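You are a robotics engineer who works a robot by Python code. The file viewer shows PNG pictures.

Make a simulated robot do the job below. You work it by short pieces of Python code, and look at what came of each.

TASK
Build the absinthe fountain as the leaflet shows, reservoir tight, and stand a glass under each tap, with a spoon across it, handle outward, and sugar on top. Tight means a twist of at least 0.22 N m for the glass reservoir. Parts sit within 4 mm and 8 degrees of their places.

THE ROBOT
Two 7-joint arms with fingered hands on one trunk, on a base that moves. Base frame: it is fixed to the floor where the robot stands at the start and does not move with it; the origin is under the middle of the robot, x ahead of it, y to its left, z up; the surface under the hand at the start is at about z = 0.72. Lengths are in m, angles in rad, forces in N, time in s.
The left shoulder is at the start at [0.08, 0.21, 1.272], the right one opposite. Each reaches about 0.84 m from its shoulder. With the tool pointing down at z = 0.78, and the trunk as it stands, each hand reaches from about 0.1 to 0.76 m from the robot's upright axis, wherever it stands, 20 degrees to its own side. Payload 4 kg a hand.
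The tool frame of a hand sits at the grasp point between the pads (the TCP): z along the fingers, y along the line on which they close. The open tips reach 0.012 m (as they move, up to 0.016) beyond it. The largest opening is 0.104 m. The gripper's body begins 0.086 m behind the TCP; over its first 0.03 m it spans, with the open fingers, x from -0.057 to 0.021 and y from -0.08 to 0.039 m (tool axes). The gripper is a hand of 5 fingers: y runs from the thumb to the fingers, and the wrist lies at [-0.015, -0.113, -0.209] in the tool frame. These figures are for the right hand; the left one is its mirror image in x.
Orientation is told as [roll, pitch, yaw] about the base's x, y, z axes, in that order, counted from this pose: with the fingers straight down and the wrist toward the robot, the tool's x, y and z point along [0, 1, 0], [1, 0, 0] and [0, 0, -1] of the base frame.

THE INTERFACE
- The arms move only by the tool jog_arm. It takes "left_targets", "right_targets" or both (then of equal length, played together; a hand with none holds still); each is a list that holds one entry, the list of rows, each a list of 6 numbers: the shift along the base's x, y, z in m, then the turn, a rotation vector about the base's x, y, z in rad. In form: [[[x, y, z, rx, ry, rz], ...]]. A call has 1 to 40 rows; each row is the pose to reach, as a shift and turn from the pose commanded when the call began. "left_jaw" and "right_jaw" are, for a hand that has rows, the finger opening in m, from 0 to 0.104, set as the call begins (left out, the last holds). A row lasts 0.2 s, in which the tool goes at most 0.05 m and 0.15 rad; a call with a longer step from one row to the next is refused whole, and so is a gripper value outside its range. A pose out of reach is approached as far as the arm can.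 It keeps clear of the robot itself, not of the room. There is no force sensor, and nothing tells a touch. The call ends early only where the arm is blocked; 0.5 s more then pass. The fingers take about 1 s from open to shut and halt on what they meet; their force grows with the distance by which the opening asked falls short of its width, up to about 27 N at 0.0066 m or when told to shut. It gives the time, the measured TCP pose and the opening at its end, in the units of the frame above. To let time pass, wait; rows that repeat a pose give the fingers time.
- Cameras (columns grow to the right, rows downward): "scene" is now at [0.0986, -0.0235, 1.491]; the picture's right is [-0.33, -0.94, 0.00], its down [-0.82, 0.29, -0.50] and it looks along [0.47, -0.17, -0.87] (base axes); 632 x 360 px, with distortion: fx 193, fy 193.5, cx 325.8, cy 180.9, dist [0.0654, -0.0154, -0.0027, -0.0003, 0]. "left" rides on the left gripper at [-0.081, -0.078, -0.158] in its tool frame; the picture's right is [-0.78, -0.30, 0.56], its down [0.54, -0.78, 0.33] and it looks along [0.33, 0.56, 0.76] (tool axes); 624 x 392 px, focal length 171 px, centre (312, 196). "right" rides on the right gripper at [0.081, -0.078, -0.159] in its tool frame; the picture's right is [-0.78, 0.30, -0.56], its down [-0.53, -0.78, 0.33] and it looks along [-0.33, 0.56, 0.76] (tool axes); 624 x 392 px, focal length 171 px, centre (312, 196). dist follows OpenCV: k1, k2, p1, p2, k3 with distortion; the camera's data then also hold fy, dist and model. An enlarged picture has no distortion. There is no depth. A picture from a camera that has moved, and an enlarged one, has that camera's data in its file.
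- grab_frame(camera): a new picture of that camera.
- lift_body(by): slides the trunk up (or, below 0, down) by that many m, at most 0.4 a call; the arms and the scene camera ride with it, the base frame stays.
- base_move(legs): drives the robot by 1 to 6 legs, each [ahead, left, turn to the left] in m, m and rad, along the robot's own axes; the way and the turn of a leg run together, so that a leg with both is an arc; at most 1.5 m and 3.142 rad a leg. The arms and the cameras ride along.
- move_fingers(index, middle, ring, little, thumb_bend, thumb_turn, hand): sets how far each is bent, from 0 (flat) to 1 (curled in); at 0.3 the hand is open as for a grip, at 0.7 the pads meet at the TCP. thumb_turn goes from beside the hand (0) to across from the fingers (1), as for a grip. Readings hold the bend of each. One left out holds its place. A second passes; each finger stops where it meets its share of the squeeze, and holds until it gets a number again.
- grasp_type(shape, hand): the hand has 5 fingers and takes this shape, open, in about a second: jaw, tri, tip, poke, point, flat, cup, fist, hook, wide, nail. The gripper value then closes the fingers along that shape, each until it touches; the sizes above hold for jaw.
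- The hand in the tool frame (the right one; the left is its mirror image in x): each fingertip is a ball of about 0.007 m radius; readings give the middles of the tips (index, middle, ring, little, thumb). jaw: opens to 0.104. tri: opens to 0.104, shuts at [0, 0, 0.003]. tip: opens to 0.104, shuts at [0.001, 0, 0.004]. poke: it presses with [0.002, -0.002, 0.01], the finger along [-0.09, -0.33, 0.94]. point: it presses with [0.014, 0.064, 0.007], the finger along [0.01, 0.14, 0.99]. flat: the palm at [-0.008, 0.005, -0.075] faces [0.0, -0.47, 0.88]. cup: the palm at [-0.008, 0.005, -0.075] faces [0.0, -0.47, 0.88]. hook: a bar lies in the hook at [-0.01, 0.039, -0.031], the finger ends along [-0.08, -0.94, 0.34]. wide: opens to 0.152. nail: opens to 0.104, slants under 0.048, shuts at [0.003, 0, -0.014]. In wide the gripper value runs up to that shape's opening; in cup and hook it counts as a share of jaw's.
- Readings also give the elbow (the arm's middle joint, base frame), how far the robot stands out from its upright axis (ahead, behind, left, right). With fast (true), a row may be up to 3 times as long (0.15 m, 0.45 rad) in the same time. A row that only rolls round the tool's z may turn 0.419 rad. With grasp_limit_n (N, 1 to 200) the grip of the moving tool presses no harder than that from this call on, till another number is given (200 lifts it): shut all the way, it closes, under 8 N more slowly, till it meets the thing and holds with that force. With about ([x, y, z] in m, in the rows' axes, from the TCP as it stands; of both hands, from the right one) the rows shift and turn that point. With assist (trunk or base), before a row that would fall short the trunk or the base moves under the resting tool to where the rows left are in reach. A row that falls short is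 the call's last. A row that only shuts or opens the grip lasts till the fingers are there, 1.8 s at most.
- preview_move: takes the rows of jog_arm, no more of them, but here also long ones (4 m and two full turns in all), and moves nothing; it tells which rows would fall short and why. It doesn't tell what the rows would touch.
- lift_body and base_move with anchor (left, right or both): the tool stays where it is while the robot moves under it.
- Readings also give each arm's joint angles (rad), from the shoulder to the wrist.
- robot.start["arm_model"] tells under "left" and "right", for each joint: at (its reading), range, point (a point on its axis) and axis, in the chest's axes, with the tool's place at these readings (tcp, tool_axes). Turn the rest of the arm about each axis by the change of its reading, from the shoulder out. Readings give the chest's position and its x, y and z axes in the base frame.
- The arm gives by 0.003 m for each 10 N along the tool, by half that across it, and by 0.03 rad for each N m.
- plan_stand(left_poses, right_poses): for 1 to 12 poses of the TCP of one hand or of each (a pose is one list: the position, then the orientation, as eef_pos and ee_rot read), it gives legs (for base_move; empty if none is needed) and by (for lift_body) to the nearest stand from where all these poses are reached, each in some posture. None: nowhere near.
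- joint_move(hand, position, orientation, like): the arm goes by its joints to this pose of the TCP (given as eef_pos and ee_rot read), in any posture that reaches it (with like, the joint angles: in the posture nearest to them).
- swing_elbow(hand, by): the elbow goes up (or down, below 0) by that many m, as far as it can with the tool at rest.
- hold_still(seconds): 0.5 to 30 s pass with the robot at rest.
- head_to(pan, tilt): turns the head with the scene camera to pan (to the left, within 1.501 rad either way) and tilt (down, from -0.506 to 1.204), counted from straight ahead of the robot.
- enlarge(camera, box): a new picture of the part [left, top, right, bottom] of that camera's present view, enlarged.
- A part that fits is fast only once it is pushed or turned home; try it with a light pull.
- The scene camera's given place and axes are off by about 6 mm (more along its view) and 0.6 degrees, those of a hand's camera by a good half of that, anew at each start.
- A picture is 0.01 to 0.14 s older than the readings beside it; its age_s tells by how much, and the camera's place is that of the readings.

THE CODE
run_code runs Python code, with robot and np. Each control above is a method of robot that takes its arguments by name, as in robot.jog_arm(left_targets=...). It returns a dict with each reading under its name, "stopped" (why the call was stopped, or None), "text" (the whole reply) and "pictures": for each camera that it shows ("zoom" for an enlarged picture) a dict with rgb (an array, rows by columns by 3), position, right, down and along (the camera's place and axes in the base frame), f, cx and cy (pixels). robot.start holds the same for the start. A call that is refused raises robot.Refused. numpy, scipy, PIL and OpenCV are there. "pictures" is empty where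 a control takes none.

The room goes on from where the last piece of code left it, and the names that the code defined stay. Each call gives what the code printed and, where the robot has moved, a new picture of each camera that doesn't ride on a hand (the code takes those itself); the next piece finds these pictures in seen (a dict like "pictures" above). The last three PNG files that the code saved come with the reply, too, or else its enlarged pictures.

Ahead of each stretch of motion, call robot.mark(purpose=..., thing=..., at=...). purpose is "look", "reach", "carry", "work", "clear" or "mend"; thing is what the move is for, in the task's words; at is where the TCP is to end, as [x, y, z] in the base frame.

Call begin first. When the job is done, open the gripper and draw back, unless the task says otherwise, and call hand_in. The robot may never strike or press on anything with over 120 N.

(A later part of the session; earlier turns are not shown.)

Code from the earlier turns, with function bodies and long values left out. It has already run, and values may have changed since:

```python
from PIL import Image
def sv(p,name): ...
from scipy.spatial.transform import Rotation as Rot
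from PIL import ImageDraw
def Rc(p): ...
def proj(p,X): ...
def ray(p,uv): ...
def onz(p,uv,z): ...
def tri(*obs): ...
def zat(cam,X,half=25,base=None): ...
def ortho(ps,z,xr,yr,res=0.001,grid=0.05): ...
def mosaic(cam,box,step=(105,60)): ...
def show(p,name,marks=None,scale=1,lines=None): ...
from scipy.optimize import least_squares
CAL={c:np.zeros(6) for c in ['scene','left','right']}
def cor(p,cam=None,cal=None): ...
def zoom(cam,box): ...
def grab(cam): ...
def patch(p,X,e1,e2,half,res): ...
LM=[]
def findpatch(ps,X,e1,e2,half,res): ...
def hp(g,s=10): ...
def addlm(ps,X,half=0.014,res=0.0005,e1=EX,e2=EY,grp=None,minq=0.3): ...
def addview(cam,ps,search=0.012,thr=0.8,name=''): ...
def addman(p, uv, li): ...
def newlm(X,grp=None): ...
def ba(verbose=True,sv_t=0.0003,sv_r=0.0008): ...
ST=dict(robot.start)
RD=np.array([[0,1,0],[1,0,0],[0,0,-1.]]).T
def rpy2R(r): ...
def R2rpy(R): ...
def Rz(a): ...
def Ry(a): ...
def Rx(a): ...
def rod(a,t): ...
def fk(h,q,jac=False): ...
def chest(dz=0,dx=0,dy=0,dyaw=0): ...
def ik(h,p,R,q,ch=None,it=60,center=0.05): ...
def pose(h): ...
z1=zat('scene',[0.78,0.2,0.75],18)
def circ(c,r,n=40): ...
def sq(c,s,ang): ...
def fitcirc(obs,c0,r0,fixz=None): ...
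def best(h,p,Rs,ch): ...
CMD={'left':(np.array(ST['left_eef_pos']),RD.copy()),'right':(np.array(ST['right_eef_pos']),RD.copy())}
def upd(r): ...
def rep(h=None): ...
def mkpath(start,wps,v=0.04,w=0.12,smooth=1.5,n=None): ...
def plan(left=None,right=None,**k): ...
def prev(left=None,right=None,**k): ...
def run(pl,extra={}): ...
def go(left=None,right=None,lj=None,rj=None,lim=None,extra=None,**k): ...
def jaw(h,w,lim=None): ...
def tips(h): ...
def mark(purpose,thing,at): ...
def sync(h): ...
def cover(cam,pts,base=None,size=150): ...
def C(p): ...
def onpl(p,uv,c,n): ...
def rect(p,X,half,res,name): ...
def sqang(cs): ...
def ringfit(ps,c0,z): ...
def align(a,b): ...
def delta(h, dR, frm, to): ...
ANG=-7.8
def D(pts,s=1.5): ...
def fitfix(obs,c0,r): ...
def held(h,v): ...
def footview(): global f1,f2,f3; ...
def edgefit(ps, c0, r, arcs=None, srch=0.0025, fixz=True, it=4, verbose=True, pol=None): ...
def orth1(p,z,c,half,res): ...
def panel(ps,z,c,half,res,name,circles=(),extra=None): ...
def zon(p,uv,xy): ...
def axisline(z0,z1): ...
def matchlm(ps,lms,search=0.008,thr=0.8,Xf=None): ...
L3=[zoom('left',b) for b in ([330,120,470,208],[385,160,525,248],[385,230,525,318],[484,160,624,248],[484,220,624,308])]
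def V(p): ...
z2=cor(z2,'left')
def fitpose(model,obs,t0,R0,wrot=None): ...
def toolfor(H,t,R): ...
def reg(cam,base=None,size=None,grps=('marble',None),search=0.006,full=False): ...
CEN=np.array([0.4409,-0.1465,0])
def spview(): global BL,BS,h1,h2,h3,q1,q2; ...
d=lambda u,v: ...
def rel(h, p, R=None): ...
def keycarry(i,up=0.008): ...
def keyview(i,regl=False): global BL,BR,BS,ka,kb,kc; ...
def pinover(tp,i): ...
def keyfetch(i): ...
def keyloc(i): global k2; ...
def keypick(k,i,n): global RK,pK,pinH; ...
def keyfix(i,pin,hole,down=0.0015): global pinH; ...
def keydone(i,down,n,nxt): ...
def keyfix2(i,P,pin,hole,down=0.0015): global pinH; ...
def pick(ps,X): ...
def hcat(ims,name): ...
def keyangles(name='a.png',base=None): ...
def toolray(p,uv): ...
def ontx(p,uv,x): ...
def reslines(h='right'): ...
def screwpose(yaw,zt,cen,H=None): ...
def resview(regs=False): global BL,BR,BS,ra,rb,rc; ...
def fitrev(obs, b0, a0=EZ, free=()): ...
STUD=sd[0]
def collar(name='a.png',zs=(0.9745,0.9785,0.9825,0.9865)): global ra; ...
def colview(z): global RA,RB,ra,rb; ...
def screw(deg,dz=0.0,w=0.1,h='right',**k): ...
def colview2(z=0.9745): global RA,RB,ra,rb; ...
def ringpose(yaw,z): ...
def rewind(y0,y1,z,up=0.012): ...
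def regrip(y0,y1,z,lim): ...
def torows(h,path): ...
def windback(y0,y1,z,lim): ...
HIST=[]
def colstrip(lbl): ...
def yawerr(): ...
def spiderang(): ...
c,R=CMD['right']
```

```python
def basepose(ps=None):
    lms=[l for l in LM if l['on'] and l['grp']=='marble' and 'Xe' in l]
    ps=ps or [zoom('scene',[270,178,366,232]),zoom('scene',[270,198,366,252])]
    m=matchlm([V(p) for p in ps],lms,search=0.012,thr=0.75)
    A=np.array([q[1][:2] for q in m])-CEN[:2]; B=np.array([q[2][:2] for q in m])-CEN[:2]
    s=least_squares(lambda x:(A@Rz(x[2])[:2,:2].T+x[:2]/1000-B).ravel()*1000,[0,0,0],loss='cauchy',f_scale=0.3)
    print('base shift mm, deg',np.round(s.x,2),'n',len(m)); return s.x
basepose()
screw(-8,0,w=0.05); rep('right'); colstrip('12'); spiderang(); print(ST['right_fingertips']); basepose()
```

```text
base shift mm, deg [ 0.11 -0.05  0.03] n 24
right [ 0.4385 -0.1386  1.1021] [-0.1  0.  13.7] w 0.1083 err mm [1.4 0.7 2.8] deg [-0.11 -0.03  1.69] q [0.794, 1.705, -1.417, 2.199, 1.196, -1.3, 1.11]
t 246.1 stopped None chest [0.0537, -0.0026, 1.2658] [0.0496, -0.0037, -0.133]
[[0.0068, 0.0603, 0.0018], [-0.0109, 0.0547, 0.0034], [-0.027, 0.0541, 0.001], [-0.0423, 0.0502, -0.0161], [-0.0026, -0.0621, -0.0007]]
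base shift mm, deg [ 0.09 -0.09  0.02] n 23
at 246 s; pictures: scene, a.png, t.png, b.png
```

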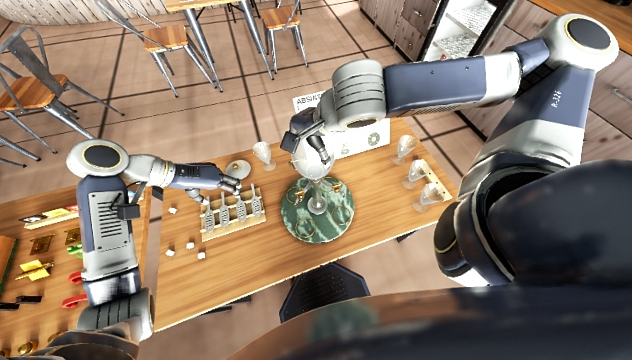

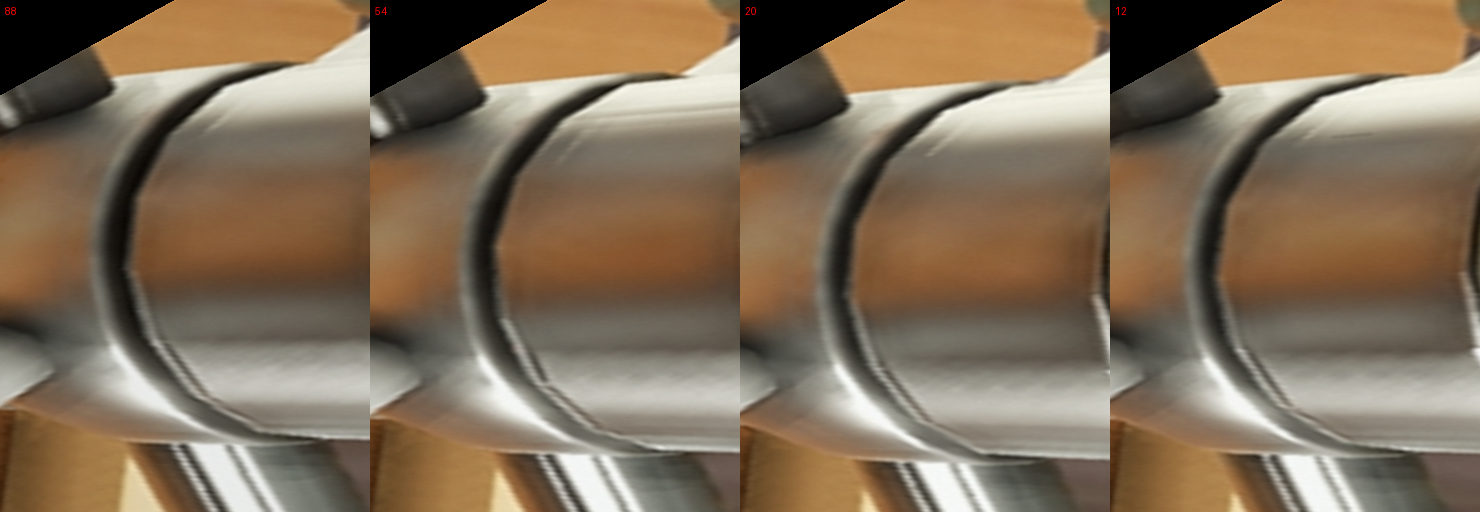

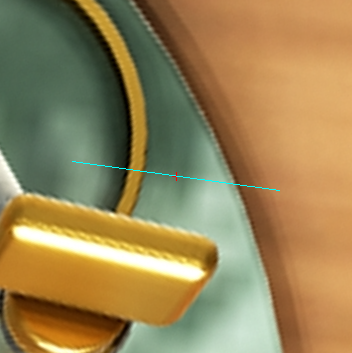

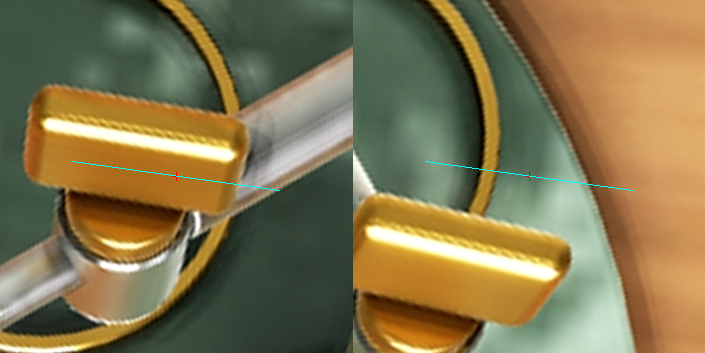

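```python
def spider(show_=True):
    BS=grab('scene'); ims=[]
    for i in (0,1,2):
        a=np.radians(ANG+[45,135,-135,-45][i]); X=CEN+0.0778*np.array([np.cos(a),np.sin(a),0])+[0,0,0.9945]; kz=zat('scene',X,10,BS)
        im=orth1(V(kz),0.9945,X,0.022,0.000125); dr=ImageDraw.Draw(im); m=176
        dr.line([(m-5,m),(m+5,m)],fill=(255,0,0)); dr.line([(m,m-5),(m,m+5)],fill=(255,0,0))
        dr.line([(m-104*np.cos(np.radians(ANG)),m+104*np.sin(np.radians(ANG))),(m+104*np.cos(np.radians(ANG)),m-104*np.sin(np.radians(ANG)))],fill=(0,255,255)); ims.append(np.array(im))
    hcat(ims,'b.png')
mark('work','spider (tap cross)',CMD['right'][0])
screw(8,0.002,w=0.04); rep('right'); colstrip('20 back'); spider()
```

```text
right [ 0.4383 -0.1392  1.1026] [-0.2 -0.2 19.7] w 0.1084 err mm [2.2 0.7 1.3] deg [-0.08 -0.27 -0.35] q [0.834, 1.681, -1.403, 2.194, 1.234, -1.244, 0.962]
t 247.6 stopped None chest [0.0542, -0.0029, 1.2657] [0.0496, -0.0037, -0.133]
at 248 s; pictures: scene, a.png, b.png
```

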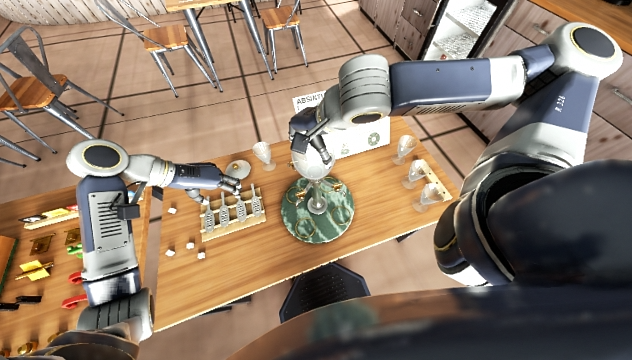

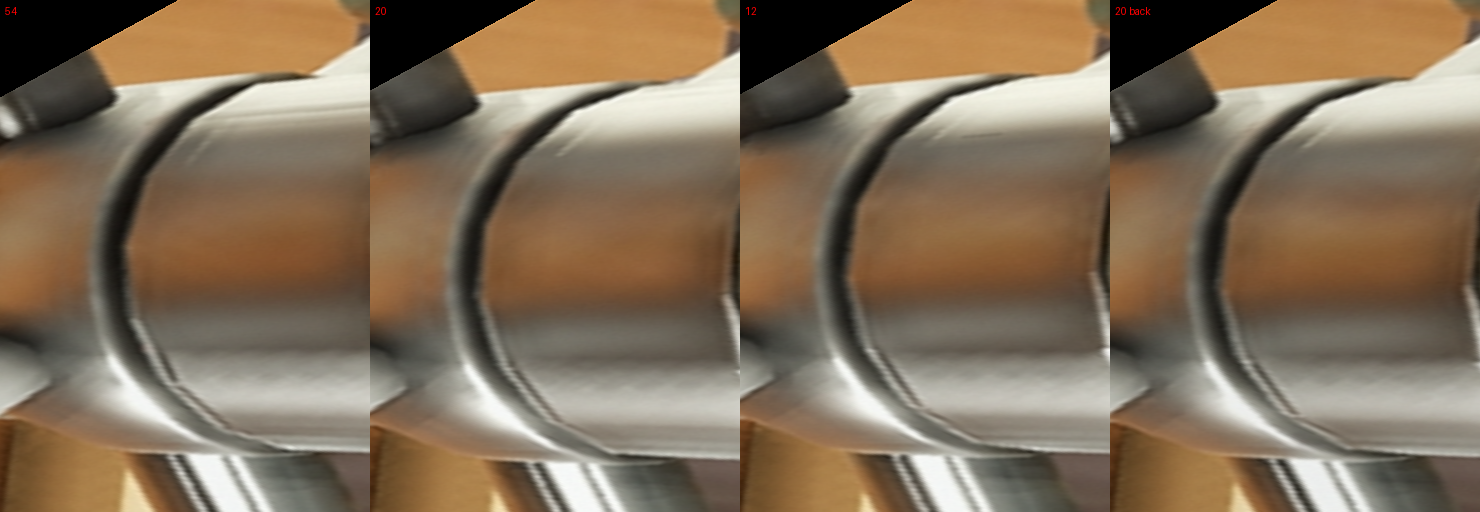

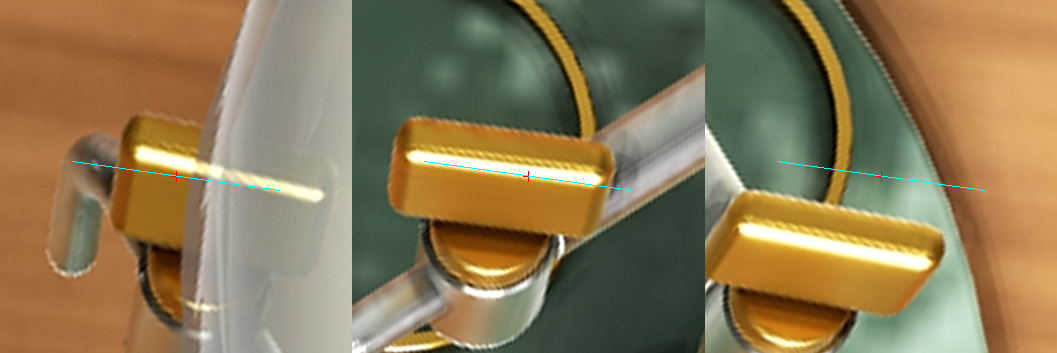

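```python
screw(3,0.0005,w=0.02); rep('right'); colstrip('23 back'); spider()
```

```text
right [ 0.4379 -0.1392  1.1031] [-0.1  0.  22.7] w 0.1074 err mm [2.2 0.9 1.3] deg [-0.11 -0.04 -0.31] q [0.853, 1.672, -1.412, 2.185, 1.255, -1.208, 0.885]
t 248.9 stopped None chest [0.0524, -0.0035, 1.2675] [0.0496, -0.0037, -0.133]
at 249 s; pictures: scene, a.png, b.png
```

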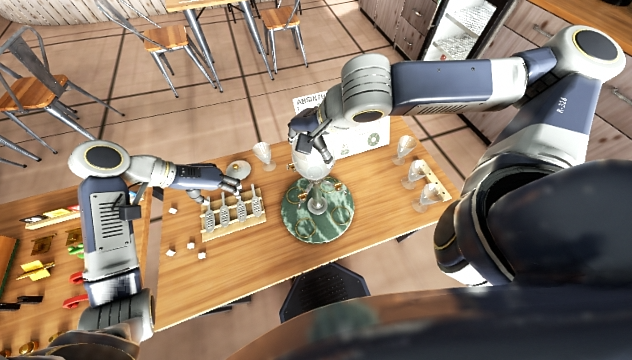

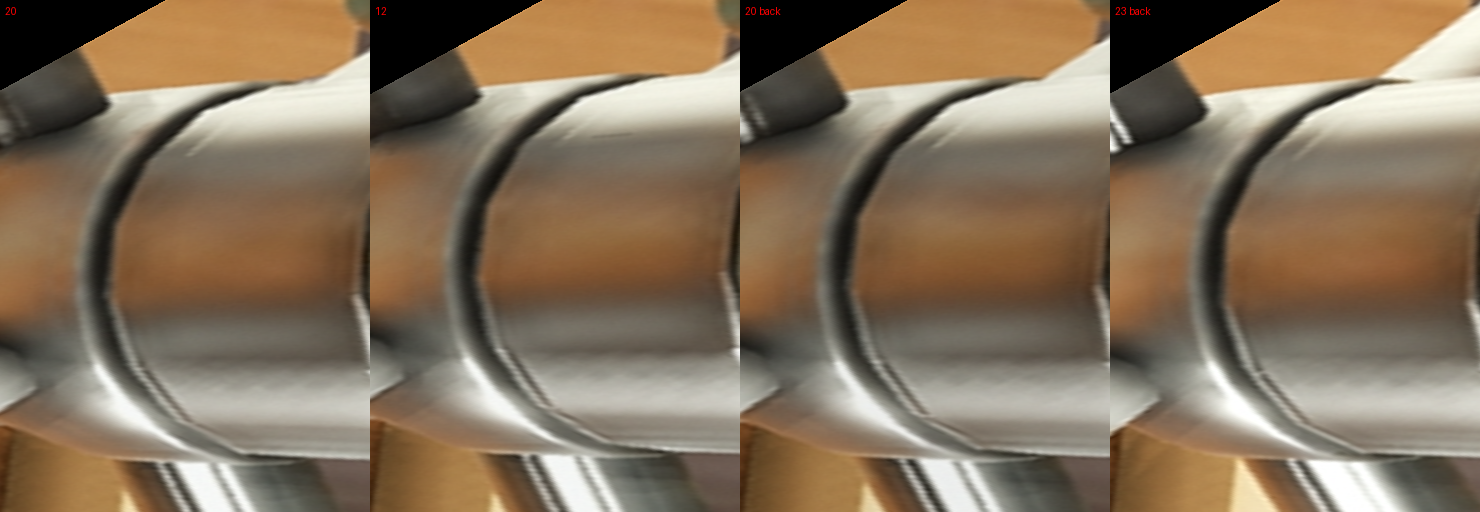

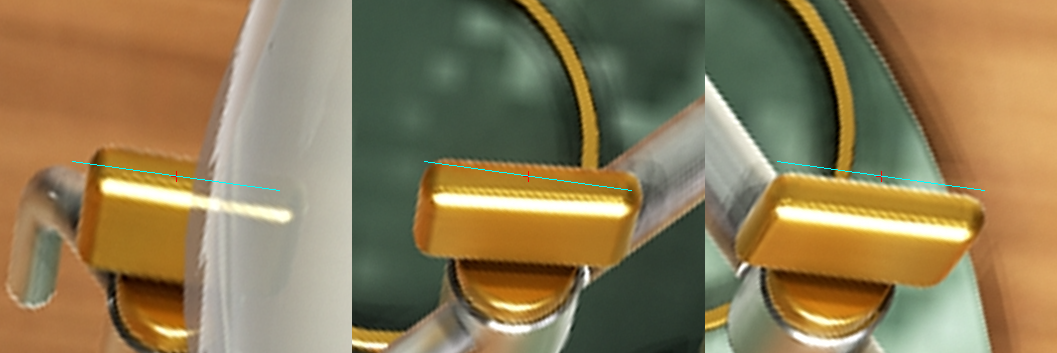

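```python
screw(1.0,0.0,w=0.02); colstrip('24 back')
mark('clear','glass reservoir',[0.40,-0.36,1.17])
c,R=CMD['right']
run({'right':[(c+[0,0,0.0005],R),(c+[0,0,0.001],R),(c+[0,0,0.002],R)]},{'right_jaw':0.152})
Rw=[(c+[0,0,0.055],R,0.025),([0.41,-0.33,1.17],Rz(20)@RD)]
prev(right=Rw)
go(right=Rw); rep('right'); colstrip('free'); spider()
BL=grab('left');BR=grab('right');BS=grab('scene')
l1=zat('scene',[0.745,0.04,0.77],22,BS); show(l1,'c.png',scale=1.5)
```

```text
9 rows: every row is in reach
right fingertips at the last pose, as now bent (base frame): [[0.487, -0.296, 1.185], [0.493, -0.313, 1.184], [0.499, -0.326, 1.188], [0.498, -0.346, 1.207], [0.333, -0.358, 1.186]]
right [ 0.4096 -0.3292  1.1734] [ 0.3  0.1 20.1] w 0.1518 err mm [-0.4  0.8  3.4] deg [0.25 0.15 0.05] q [1.463, 1.545, -1.063, 2.019, 1.716, -1.393, 0.105]
t 254.2 stopped None chest [0.0514, -0.0034, 1.2685] [0.0496, -0.0037, -0.133]
at 254 s; pictures: scene, a.png, b.png, c.png
```

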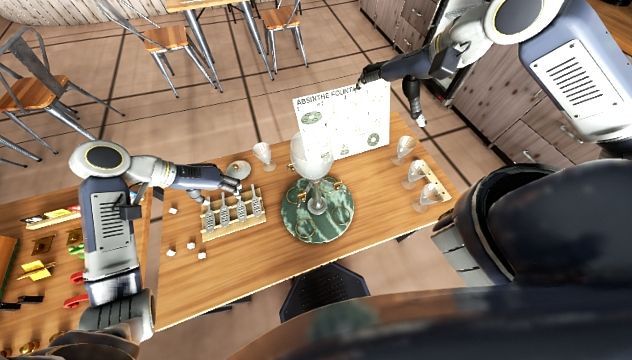

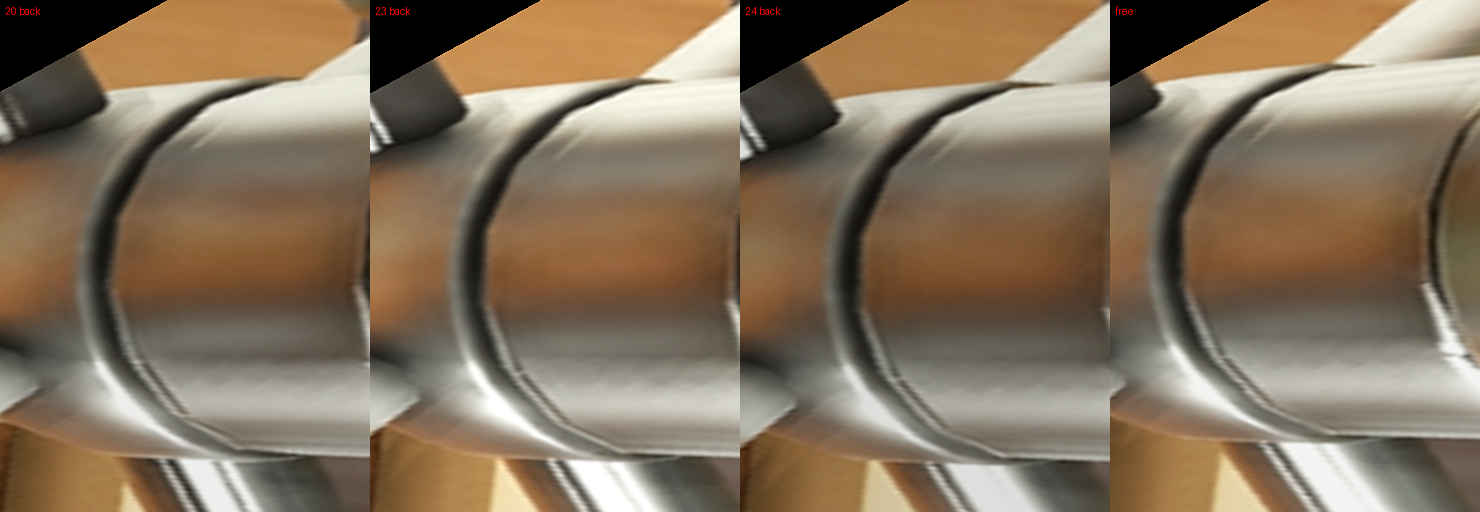

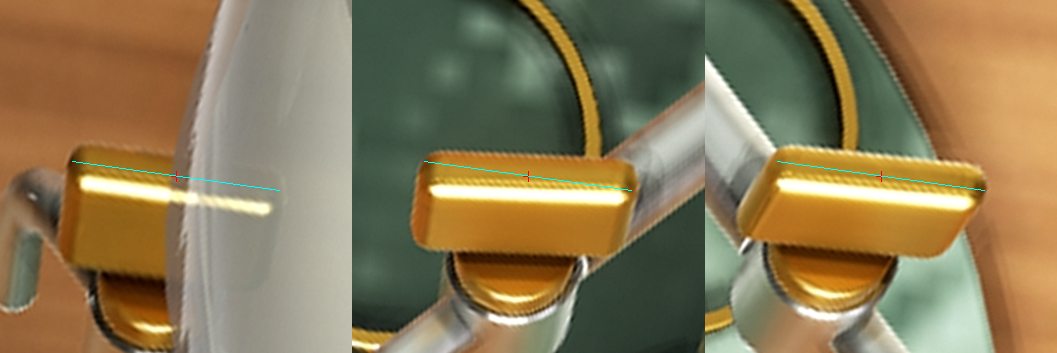

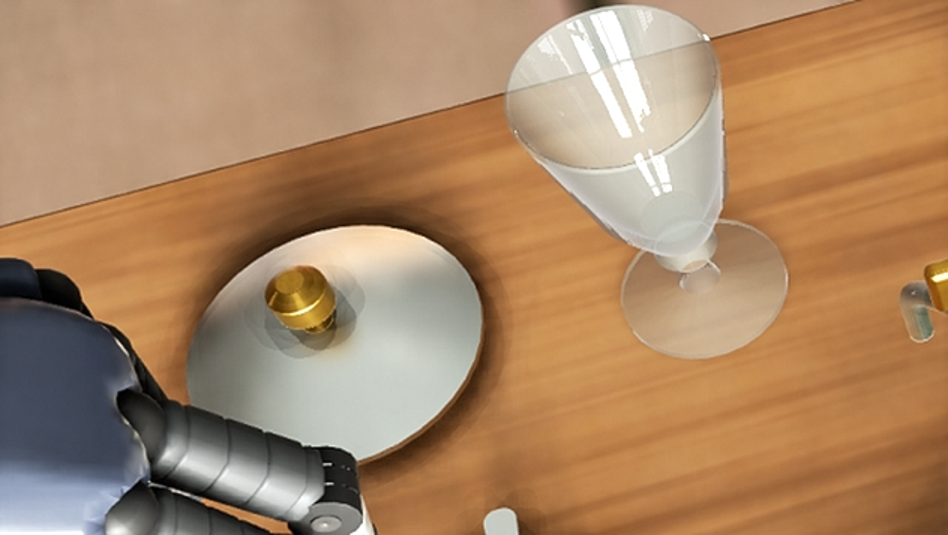

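```python
z1=cor(z1,'scene')
print('knob top',tri((V(l1),d(290,283)),(V(z2),(531,41)),(V(L3[0]),tuple(proj(V(L3[0]),np.array([0.75,0.096,0.78]))))) if False else '')
kn=tri((V(l1),d(290,283)),(V(z2),(531,41))); print(kn)
lid=fitcirc([(V(l1),D([(187,380),(215,300),(280,240),(360,224),(440,243),(483,315),(465,385),(400,442)])),(V(z2),[(471,110),(485,40),(500,150),(550,177),(600,170)])],[0.75,0.096,0.735],0.055); print(lid)
gA=fitcirc([(V(l1),D([(505,95),(535,40),(620,5),(690,22),(721,75),(700,125),(600,171),(535,152)]))],[0.73,-0.03,0.847],0.036,fixz=0.8468); print('rim A',gA)
print('foot A',fitcirc([(V(l1),D([(621,295),(640,342),(700,359),(760,330),(789,275),(765,230)]))],[0.73,-0.03,0.7255],0.032,fixz=0.7255))
LID=np.array([lid[0][0],lid[0][1],0]); 
Ls=[circ(LID+[0,0,z],r) for z,r in [(lid[0][2],lid[0][3]),(kn[0][2],0.006),(kn[0][2]-0.004,0.0105),(kn[0][2]-0.013,0.0105),(kn[0][2]-0.022,0.006)]]
l2=zat('scene',LID+[0,0,0.76],11,BS); show(V(l2),'a.png',lines=Ls,scale=1.5); show(V(L3[0]),'b.png',lines=Ls,scale=1.5)
rr=zat('scene',[0.441,-0.1465,1.10],40,BS); show(V(rr),'c.png',lines=[circ([0.441,-0.1465,1.1247],0.0515)],scale=1.5)
```

```text
knob top 
(array([0.7651, 0.0993, 0.7737]), [0.0007, 0.0007])
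(array([0.7607, 0.0962, 0.7396, 0.0548]), array([ 0. , -1.2,  1.3, -1.2, -1.1, -0.7,  0.9,  0.3,  1. ,  2.8, -3.7,  0. ,  1.7,  0. ]))
rim A (array([ 0.7324, -0.0348,  0.847 ,  0.0363]), array([ 0.4,  0.3, -0.3, -0.4,  0.4,  0.2, -0. , -0.6,  0. ]))
foot A (array([ 0.7312, -0.0347,  0.7255,  0.0327]), array([-0.7,  0.4,  0.8, -1. , -0.1,  0.5,  0. ]))
at 254 s; pictures: a.png, b.png, c.png
```

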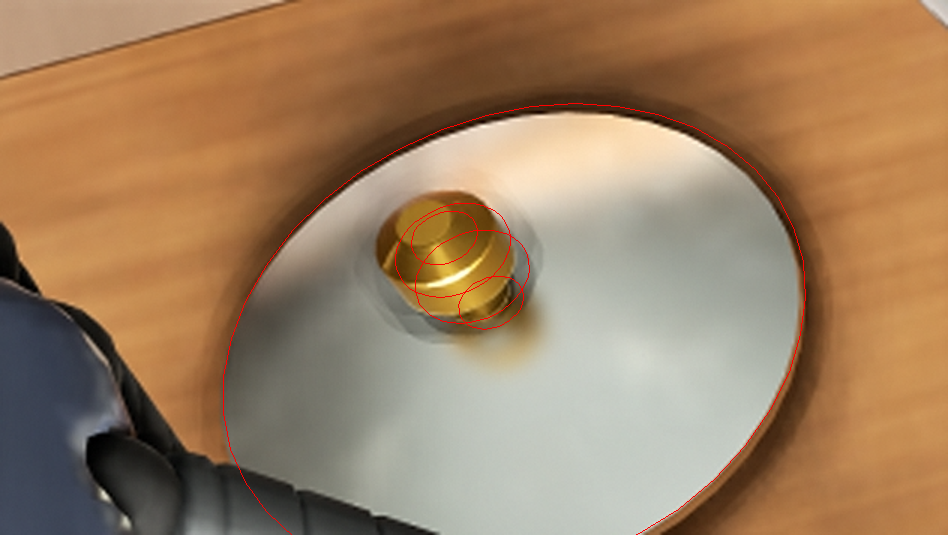

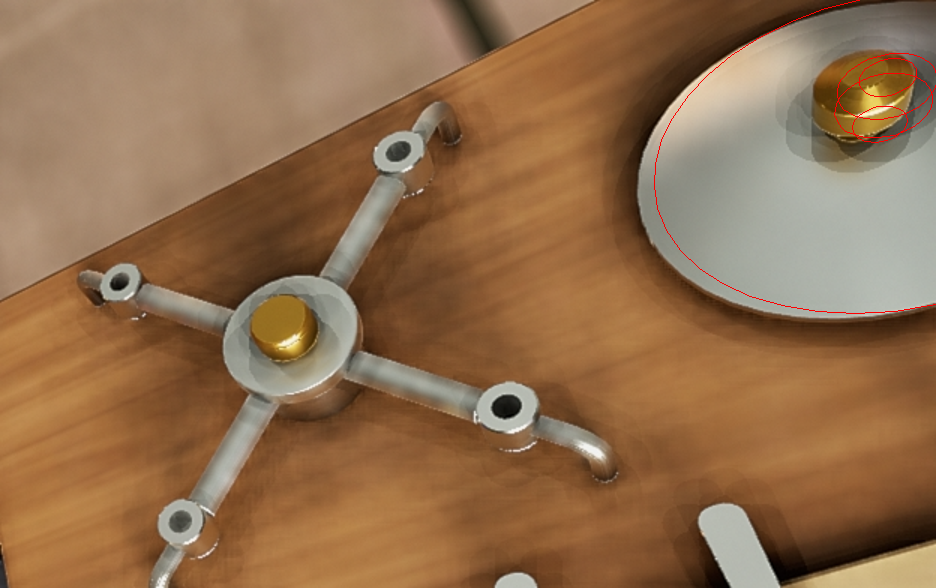

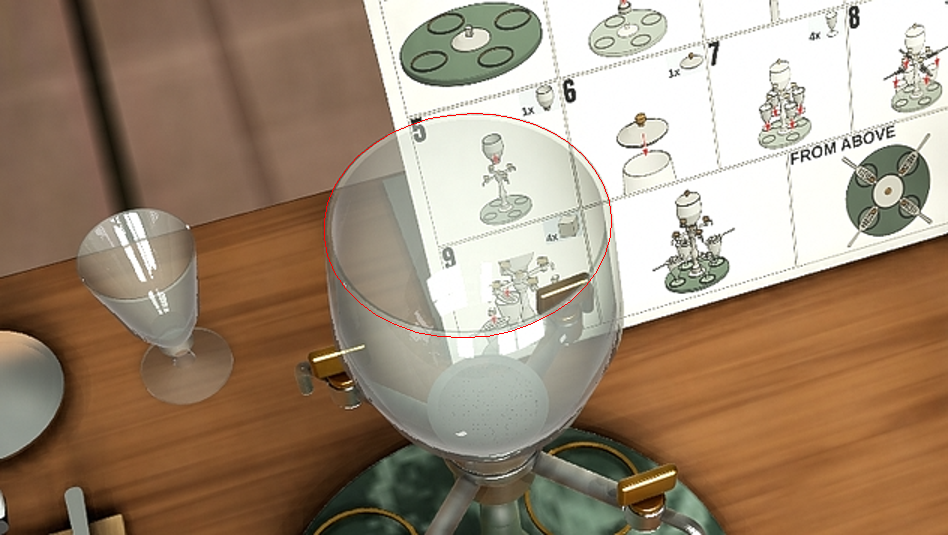

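```python
LL=V(L3[0])
lid=fitcirc([(V(l2),D([(223,410),(255,290),(400,155),(570,111),(720,155),(800,290),(770,410),(680,505)])),(LL,D([(639,180),(665,105),(740,40),(850,3),(665,250),(760,310),(850,318),(930,305)]))],[0.76,0.1,0.735],0.055); print(lid)
LID=np.array([lid[0][0],lid[0][1],0]); zt=zon(V(l2),d(424,223),LID); print(zt, tri((V(l2),d(424,223)),(LL,d(866,66))))
print('knob upper',fitcirc([(V(l2),D([(376,248),(395,275),(430,285),(475,268),(498,232)]))],LID+[0,0,0.77],0.01,fixz=zt-0.004),'lower',[zon(V(l2),uv,LID[:2]+0.0105*np.array([-0.97,-0.24])) for uv in [d(440,284),d(455,315)]])
Ls=[circ(LID+[0,0,z],r) for z,r in [(lid[0][2],lid[0][3]),(zt,0.005),(zt-0.004,0.0105),(zt-0.014,0.0105),(zt-0.024,0.006)]]
show(V(l2),'a.png',lines=Ls,scale=1.5); show(LL,'b.png',lines=Ls,scale=1.5)
for y in (-40,-20,0,20): print(y,ik('left',LID+[0,0,0.768],Rz(y)@RD,ST['left_joint angles'])[:3])
```

```text
(array([0.7663, 0.0984, 0.732 , 0.0551]), array([-0.3, -0.7, -0.8, -0.7, -1.2, -0.2,  0.3, -0.5, -0.4,  1.2,  2. ,  0.9, -1.2,  0.5,  0.6,  0.6, -0. ]))
0.7732033963493975 (array([0.7659, 0.0984, 0.7746]), [0.0007, 0.0007])
knob upper (array([0.7658, 0.0979, 0.77  , 0.0112]), array([ 0.2, -0.3,  0.1,  0.2, -0.1,  0. ])) lower [np.float64(0.768779035017956), np.float64(0.7593081276654419)]
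-40 (array([ 0.1233,  1.0509, -0.4957,  0.0349,  1.145 , -0.6407, -1.1104]), np.float64(0.008782768513080864), np.float64(0.0))
-20 (array([ 0.1584,  0.929 , -0.6525,  0.3013,  0.755 , -0.5483, -0.3105]), np.float64(8.863011323361545e-10), np.float64(0.26635875851435425))
0 (array([ 0.1097,  0.8845, -0.639 ,  0.3891,  0.2266, -0.6042,  0.4591]), np.float64(2.671204772801093e-08), np.float64(0.35423378104018194))
20 (array([-0.0148,  0.9395, -0.5841,  0.2688, -0.0868, -0.7245,  1.0225]), np.float64(5.63439418347158e-10), np.float64(0.23391165531460528))
at 254 s; pictures: a.png, b.png
```

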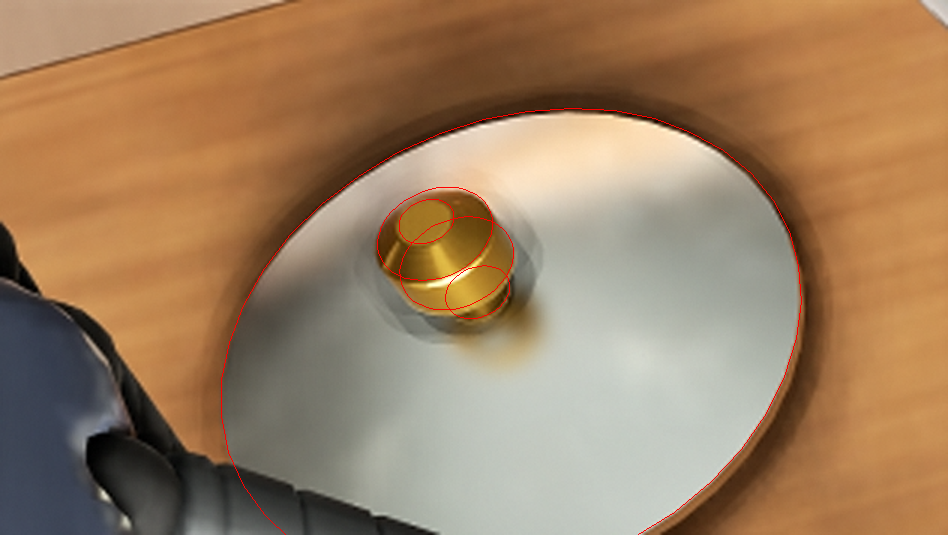

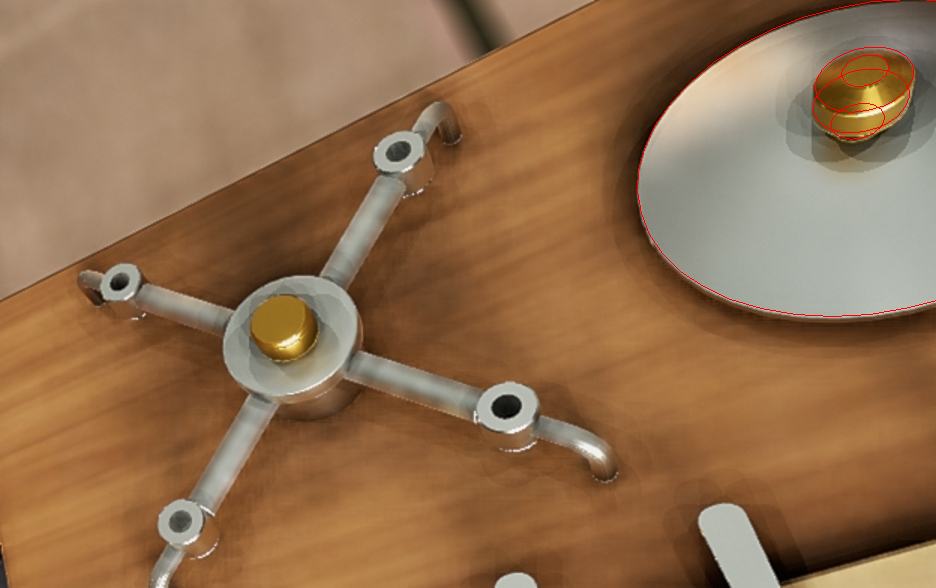

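```python
import inspect
print({k:v for k,v in ST.items() if k not in ('pictures','text')})
p=grab('scene'); show(p,'a.png',scale=2)
```

```text
{'stopped': None, 't': 254.2, 'left_eef_pos': [0.5004, 0.1201, 0.971], 'left_ee_rot': [-0.003, 0.002, -1.706], 'left_width': 0.0725, 'left_shape': 'tri', 'left_bend': [0.43, 0.43, 0.95, 0.96, 0.42, 0.99], 'left_fingertips': [[-0.0087, 0.0416, 0.0042], [0.0083, 0.0424, 0.0037], [0.025, -0.0068, -0.0552], [0.0372, -0.0078, -0.0621], [-0.0005, -0.0435, 0.0031]], 'left_joint angles': [0.84, 0.688, -0.859, 1.63, 1.234, -1.848, -1.138], 'left_elbow': [0.2874, 0.3198, 1.0293], 'right_eef_pos': [0.4096, -0.3292, 1.1734], 'right_ee_rot': [0.005, 0.001, 0.35], 'right_width': 0.1518, 'right_shape': 'wide', 'right_bend': [0.14, 0.16, 0.13, 0.01, 0.0, 1.0], 'right_fingertips': [[0.0058, 0.083, -0.0134], [-0.0124, 0.0836, -0.013], [-0.0266, 0.0845, -0.0165], [-0.045, 0.0762, -0.0356], [-0.0001, -0.083, -0.0156]], 'right_joint angles': [1.463, 1.545, -1.063, 2.019, 1.716, -1.393, 0.105], 'right_elbow': [0.0714, -0.5208, 1.2505], 'trunk travel left (down, up)': [-0.645, 0.195], 'robot x, y, heading': [0.0496, -0.0037, -0.133], 'stands out': [0.501, 0.27, 0.419, 0.576], 'chest position': [0.0514, -0.0034, 1.2685], 'chest axes': [[0.9905, -0.1375, -0.002], [0.1375, 0.9905, 0.0004], [0.0019, -0.0007, 1.0]], 'head pan, tilt': [-0.339, 1.049], 'arm_model': {'left': {'at': [-0.11083, 0.54576, -0.13718, 1.77029, -0.07994, -1.68197, 0.2166], 'range': [[-1.8675, 1.8675], [-1.15192, 2.16421], [-2.56563, 2.56563], [0.03491, 2.56563], [-2.86234, 2.86234], [-2.00713, 2.00713], [-3.00197, 3.00197]], 'point': [[0.0772, 0.2103, 0.0702], [0.0774, 0.2103, 0.0002], [0.124, 0.2051, -0.0766], [0.2162, 0.1976, -0.2662], [0.2706, 0.1792, -0.1867], [0.4147, 0.1356, -0.0491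], [0.457, 0.1356, -0.1048]], 'axis': [[-0.0021, 0.0002, 1.0], [-0.1105, -0.9939, 0.0], [-0.5176, 0.0576, 0.8537], [-0.2256, -0.9716, -0.0712], [-0.7064, 0.2135, -0.6748], [-0.1713, -0.9767, -0.1296], [-0.6041, 0.0002, 0.7969]], 'slides': [False, False, False, False, False, False, False], 'tcp': [0.5287, 0.1206, -0.258], 'tool_axes': [[0.0001, 1.0, -0.0002], [1.0, -0.0001, 0.0029], [0.0029, -0.0002, -1.0]]}, 'right': {'at': [-0.0459, 0.18867, 0.3454, 2.44782, 0.13718, -2.00189, -0.2159], 'range': [[-1.8675, 1.8675], [-1.15192, 2.16421], [-2.56563, 2.56563], [0.03491, 2.56563], [-2.86234, 2.86234], [-2.00713, 2.00713], [-3.00197, 3.00197]], 'point': [[0.0772, -0.2097, 0.0703], [0.0774, -0.2097, 0.0003], [0.0944, -0.2089, -0.0881], [0.1154, -0.2013, -0.2978], [0.1422, -0.2156, -0.2046], [0.2349, -0.2555, -0.0273], [0.2772, -0.2555, -0.0831]], 'axis': [[0.0021, -0.0002, -1.0], [0.0459, -0.9989, 0.0003], [0.1893, 0.0084, -0.9819], [-0.2889, -0.9552, -0.0638], [0.4546, -0.1956, 0.869], [-0.1709, -0.9766, -0.1304], [0.6043, 0.0006, -0.7968]], 'slides': [False, False, False, False, False, False, False], 'tcp': [0.349, -0.2403, -0.2362], 'tool_axes': [[0.0002, 1.0, 0.0009], [1.0, -0.0002, 0.0031], [0.0031, 0.0009, -1.0]]}}, "left joints allow a turn about the tool's z of": [2.443, -2.269], "right joints allow a turn about the tool's z of": [0.698, -1.745]}
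at 254 s; pictures: a.png
```

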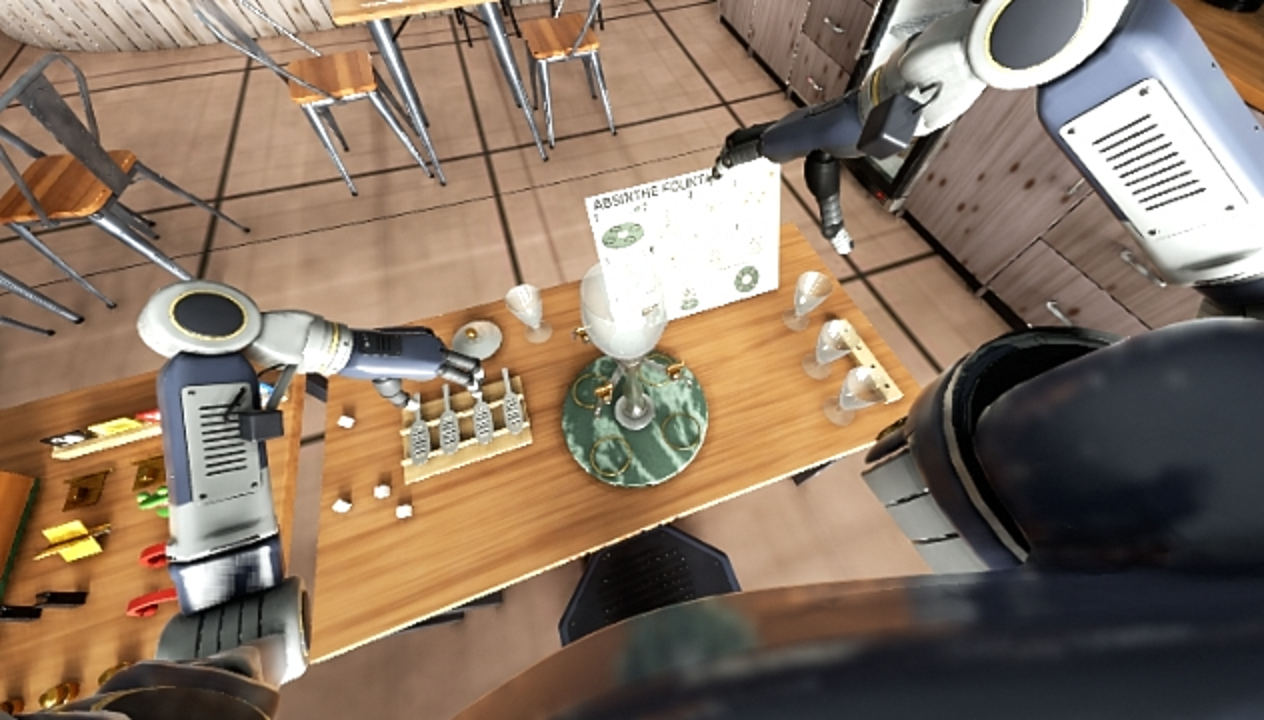

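```python
print(LID)
ps=zat('scene',np.array([0.766,0.0984,0.75]),half=25)
pl=zat('left',np.array([0.766,0.0984,0.75]),half=35)
def lidlines(c):
    return [circ(np.array([c[0],c[1],0.732]),0.055), circ(np.array([c[0],c[1],0.764]),0.011)]
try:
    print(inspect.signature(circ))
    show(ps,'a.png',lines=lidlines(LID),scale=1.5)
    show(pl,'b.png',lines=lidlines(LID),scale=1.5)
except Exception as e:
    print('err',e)
print(CAL)
```

```text
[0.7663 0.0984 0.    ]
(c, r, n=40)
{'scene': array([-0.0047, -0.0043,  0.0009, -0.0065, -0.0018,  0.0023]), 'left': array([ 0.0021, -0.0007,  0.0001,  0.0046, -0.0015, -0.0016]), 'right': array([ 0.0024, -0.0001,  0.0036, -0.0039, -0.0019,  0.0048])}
at 254 s; pictures: a.png, b.png
```

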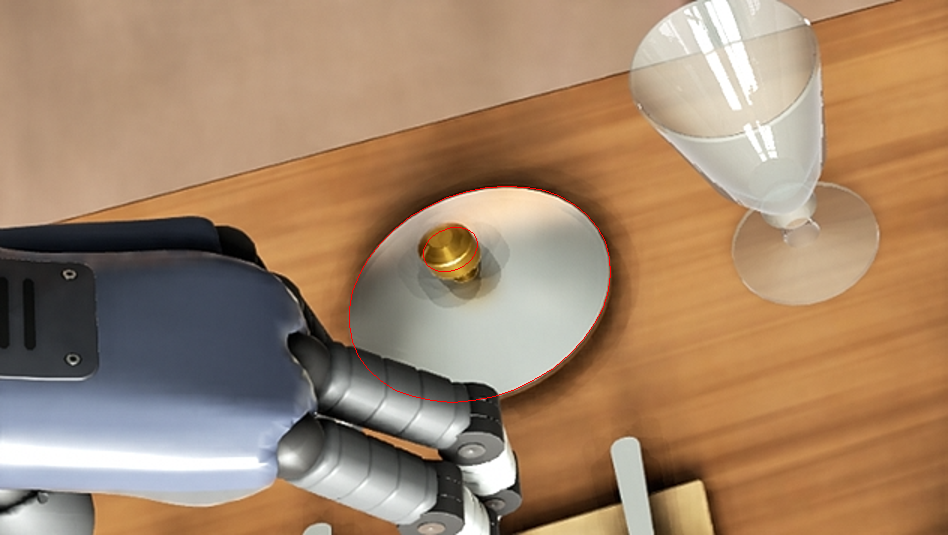

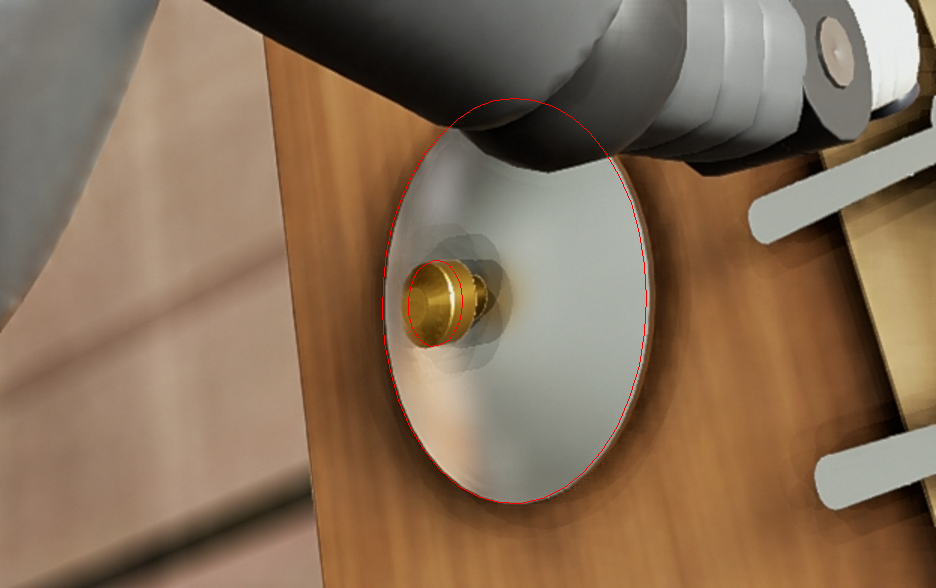

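```python
LIDc=np.array([0.7660,0.0984])
for yaw in (-30,-20,-10,0,10):
    R=Rz(yaw)@RD
    q,e,m,_=ik('left',np.array([*LIDc,0.764]),R,np.array(ST['left_joint angles']),chest())
    print(yaw,np.round(q,2),np.round(e,4),round(m,2))
Rl=Rz(-10)@RD
wl=[(np.array([0.70,0.105,0.90]),Rz(-35)@RD),(np.array([*LIDc,0.83]),Rl),(np.array([*LIDc,0.80]),Rl,0.02)]
print(prev(left=wl+[(np.array([*LIDc,0.764]),Rl,0.02)]))
```

```text
-30 [ 0.12  1.01 -0.56  0.1   1.04 -0.56 -0.8 ] 0.0 0.07
-20 [ 0.15  0.93 -0.65  0.27  0.77 -0.53 -0.33] 0.0 0.24
-10 [ 0.14  0.9  -0.66  0.35  0.48 -0.54  0.09] 0.0 0.31
0 [ 0.1   0.89 -0.64  0.37  0.23 -0.59  0.46] 0.0 0.33
10 [ 0.05  0.9  -0.61  0.33  0.04 -0.65  0.77] 0.0 0.3
18 rows: every row is in reach
left fingertips at the last pose, as now bent (base frame): [[0.806, 0.082, 0.761], [0.809, 0.099, 0.761], [0.764, 0.124, 0.819], [0.764, 0.135, 0.826], [0.724, 0.106, 0.762]]
{'left': [(array([0.5074, 0.1194, 0.9674]), array([[ 0.9954, -0.0954,  0.    ],
       [-0.0954, -0.9954,  0.    ],
       [-0.    ,  0.    , -1.    ]])), (array([0.5263, 0.118 , 0.9608]), array([[ 1.    ,  0.0081,  0.    ],
       [ 0.0081, -1.    ,  0.    ],
       [ 0.    ,  0.    , -1.    ]])), (array([0.5477, 0.1164, 0.9533]), array([[ 0.9922,  0.1249,  0.    ],
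       [ 0.1249, -0.9922,  0.    ],
       [ 0.    ,  0.    , -1.    ]])), (array([0.5691, 0.1148, 0.9458]), array([[ 0.9708,  0.24  ,  0.    ],
       [ 0.24  , -0.9708,  0.    ],
       [ 0.    ,  0.    , -1.    ]])), (array([0.5904, 0.1132, 0.9383]), array([[ 0.9361,  0.3518,  0.    ],
       [ 0.3518, -0.9361,  0.    ],
       [ 0.    ,  0.    , -1.    ]])), (array([0.6118, 0.1116, 0.9309]), array([[ 0.8885,  0.4588,  0.    ],
       [ 0.4588, -0.8885,  0.    ],
       [ 0.    ,  0.    , -1.    ]])), (array([0.6332, 0.11  , 0.9234]), array([[ 0.8288,  0.5595,  0.    ],
       [ 0.5595, -0.8288,  0.    ],
       [ 0.    ,  0.    , -1.    ]])), (array([0.6546, 0.1084, 0.9159]), array([[ 0.7578,  0.6525,  0.    ],
       [ 0.6525, -0.7578,  0.    ],
       [ 0.    ,  0.    , -1.    ]])), (array([0.6759, 0.1068, 0.9084]), array([[ 0.6763,  0.7366,  0.    ],
       [ 0.7366, -0.6763,  0.    ],
       [ 0.    ,  0.    , -1.    ]])), (array([0.6967, 0.1052, 0.8992]), array([[ 0.5856,  0.8106,  0.    ],
       [ 0.8106, -0.5856,  0.    ],
       [ 0.    ,  0.    , -1.    ]])), (array([0.7155, 0.1035, 0.8836]), array([[ 0.4868,  0.8735,  0.    ],
       [ 0.8735, -0.4868,  0.    ],
       [ 0.    ,  0.    , -1.    ]])), (array([0.7332, 0.1017, 0.8648]), array([[ 0.3814,  0.9244,  0.    ],
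       [ 0.9244, -0.3814,  0.    ],
       [ 0.    ,  0.    , -1.    ]])), (array([0.7509, 0.0999, 0.846 ]), array([[ 0.2708,  0.9626,  0.    ],
       [ 0.9626, -0.2708,  0.    ],
       [ 0.    ,  0.    , -1.    ]])), (array([0.7634, 0.0987, 0.827 ]), array([[ 0.1906,  0.9817,  0.    ],
       [ 0.9817, -0.1906,  0.    ],
       [ 0.    ,  0.    , -1.    ]])), (array([0.766 , 0.0984, 0.8076]), array([[ 0.1736,  0.9848,  0.    ],
       [ 0.9848, -0.1736,  0.    ],
       [ 0.    ,  0.    , -1.    ]])), (array([0.766 , 0.0984, 0.788 ]), array([[ 0.1736,  0.9848,  0.    ],
       [ 0.9848, -0.1736,  0.    ],
       [ 0.    ,  0.    , -1.    ]])), (array([0.766 , 0.0984, 0.7708]), array([[ 0.1736,  0.9848,  0.    ],
       [ 0.9848, -0.1736,  0.    ],
       [ 0.    ,  0.    , -1.    ]])), (array([0.766 , 0.0984, 0.764 ]), array([[ 0.1736,  0.9848,  0.    ],
       [ 0.9848, -0.1736,  0.    ],
       [ 0.    ,  0.    , -1.    ]]))]}
at 254 s; pictures: scene
```

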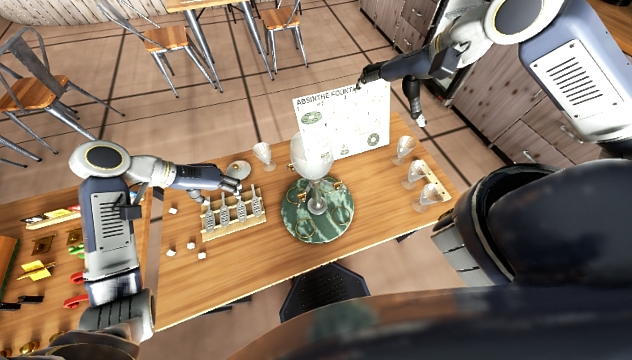

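```python
mark('reach','lid',[0.766,0.098,0.764])
wl=[(np.array([0.70,0.105,0.90]),Rz(-35)@RD),(np.array([*LIDc,0.83]),Rl),(np.array([*LIDc,0.79]),Rl,0.02)]
r=go(left=wl,lj=0.05)
rep('left'); print(tips('left'))
ps=zat('scene',np.array([0.766,0.0984,0.76]),half=18)
pl=zat('left',np.array([0.766,0.0984,0.76]),half=50)
T=tips('left')
show(ps,'a.png',lines=lidlines(LIDc),scale=1.5)
show(pl,'b.png',lines=lidlines(LIDc),scale=1.5)
```

```text
left [0.7661 0.0972 0.7906] [-0.2  0.1 -9.9] w 0.0494 err mm [ 0.1 -1.2  0.6] deg [-0.21  0.15  0.15] q [0.202, 0.864, -0.675, 0.529, 0.424, -0.665, 0.148]
t 258.0 stopped None chest [0.0543, -0.0049, 1.2697] [0.0496, -0.0037, -0.133]
[[0.7958 0.0838 0.7867]
 [0.799  0.1    0.7872]
 [0.7638 0.1232 0.8457]
 [0.7649 0.1354 0.8526]
 [0.7337 0.1033 0.7876]]
at 258 s; pictures: scene, a.png, b.png
```

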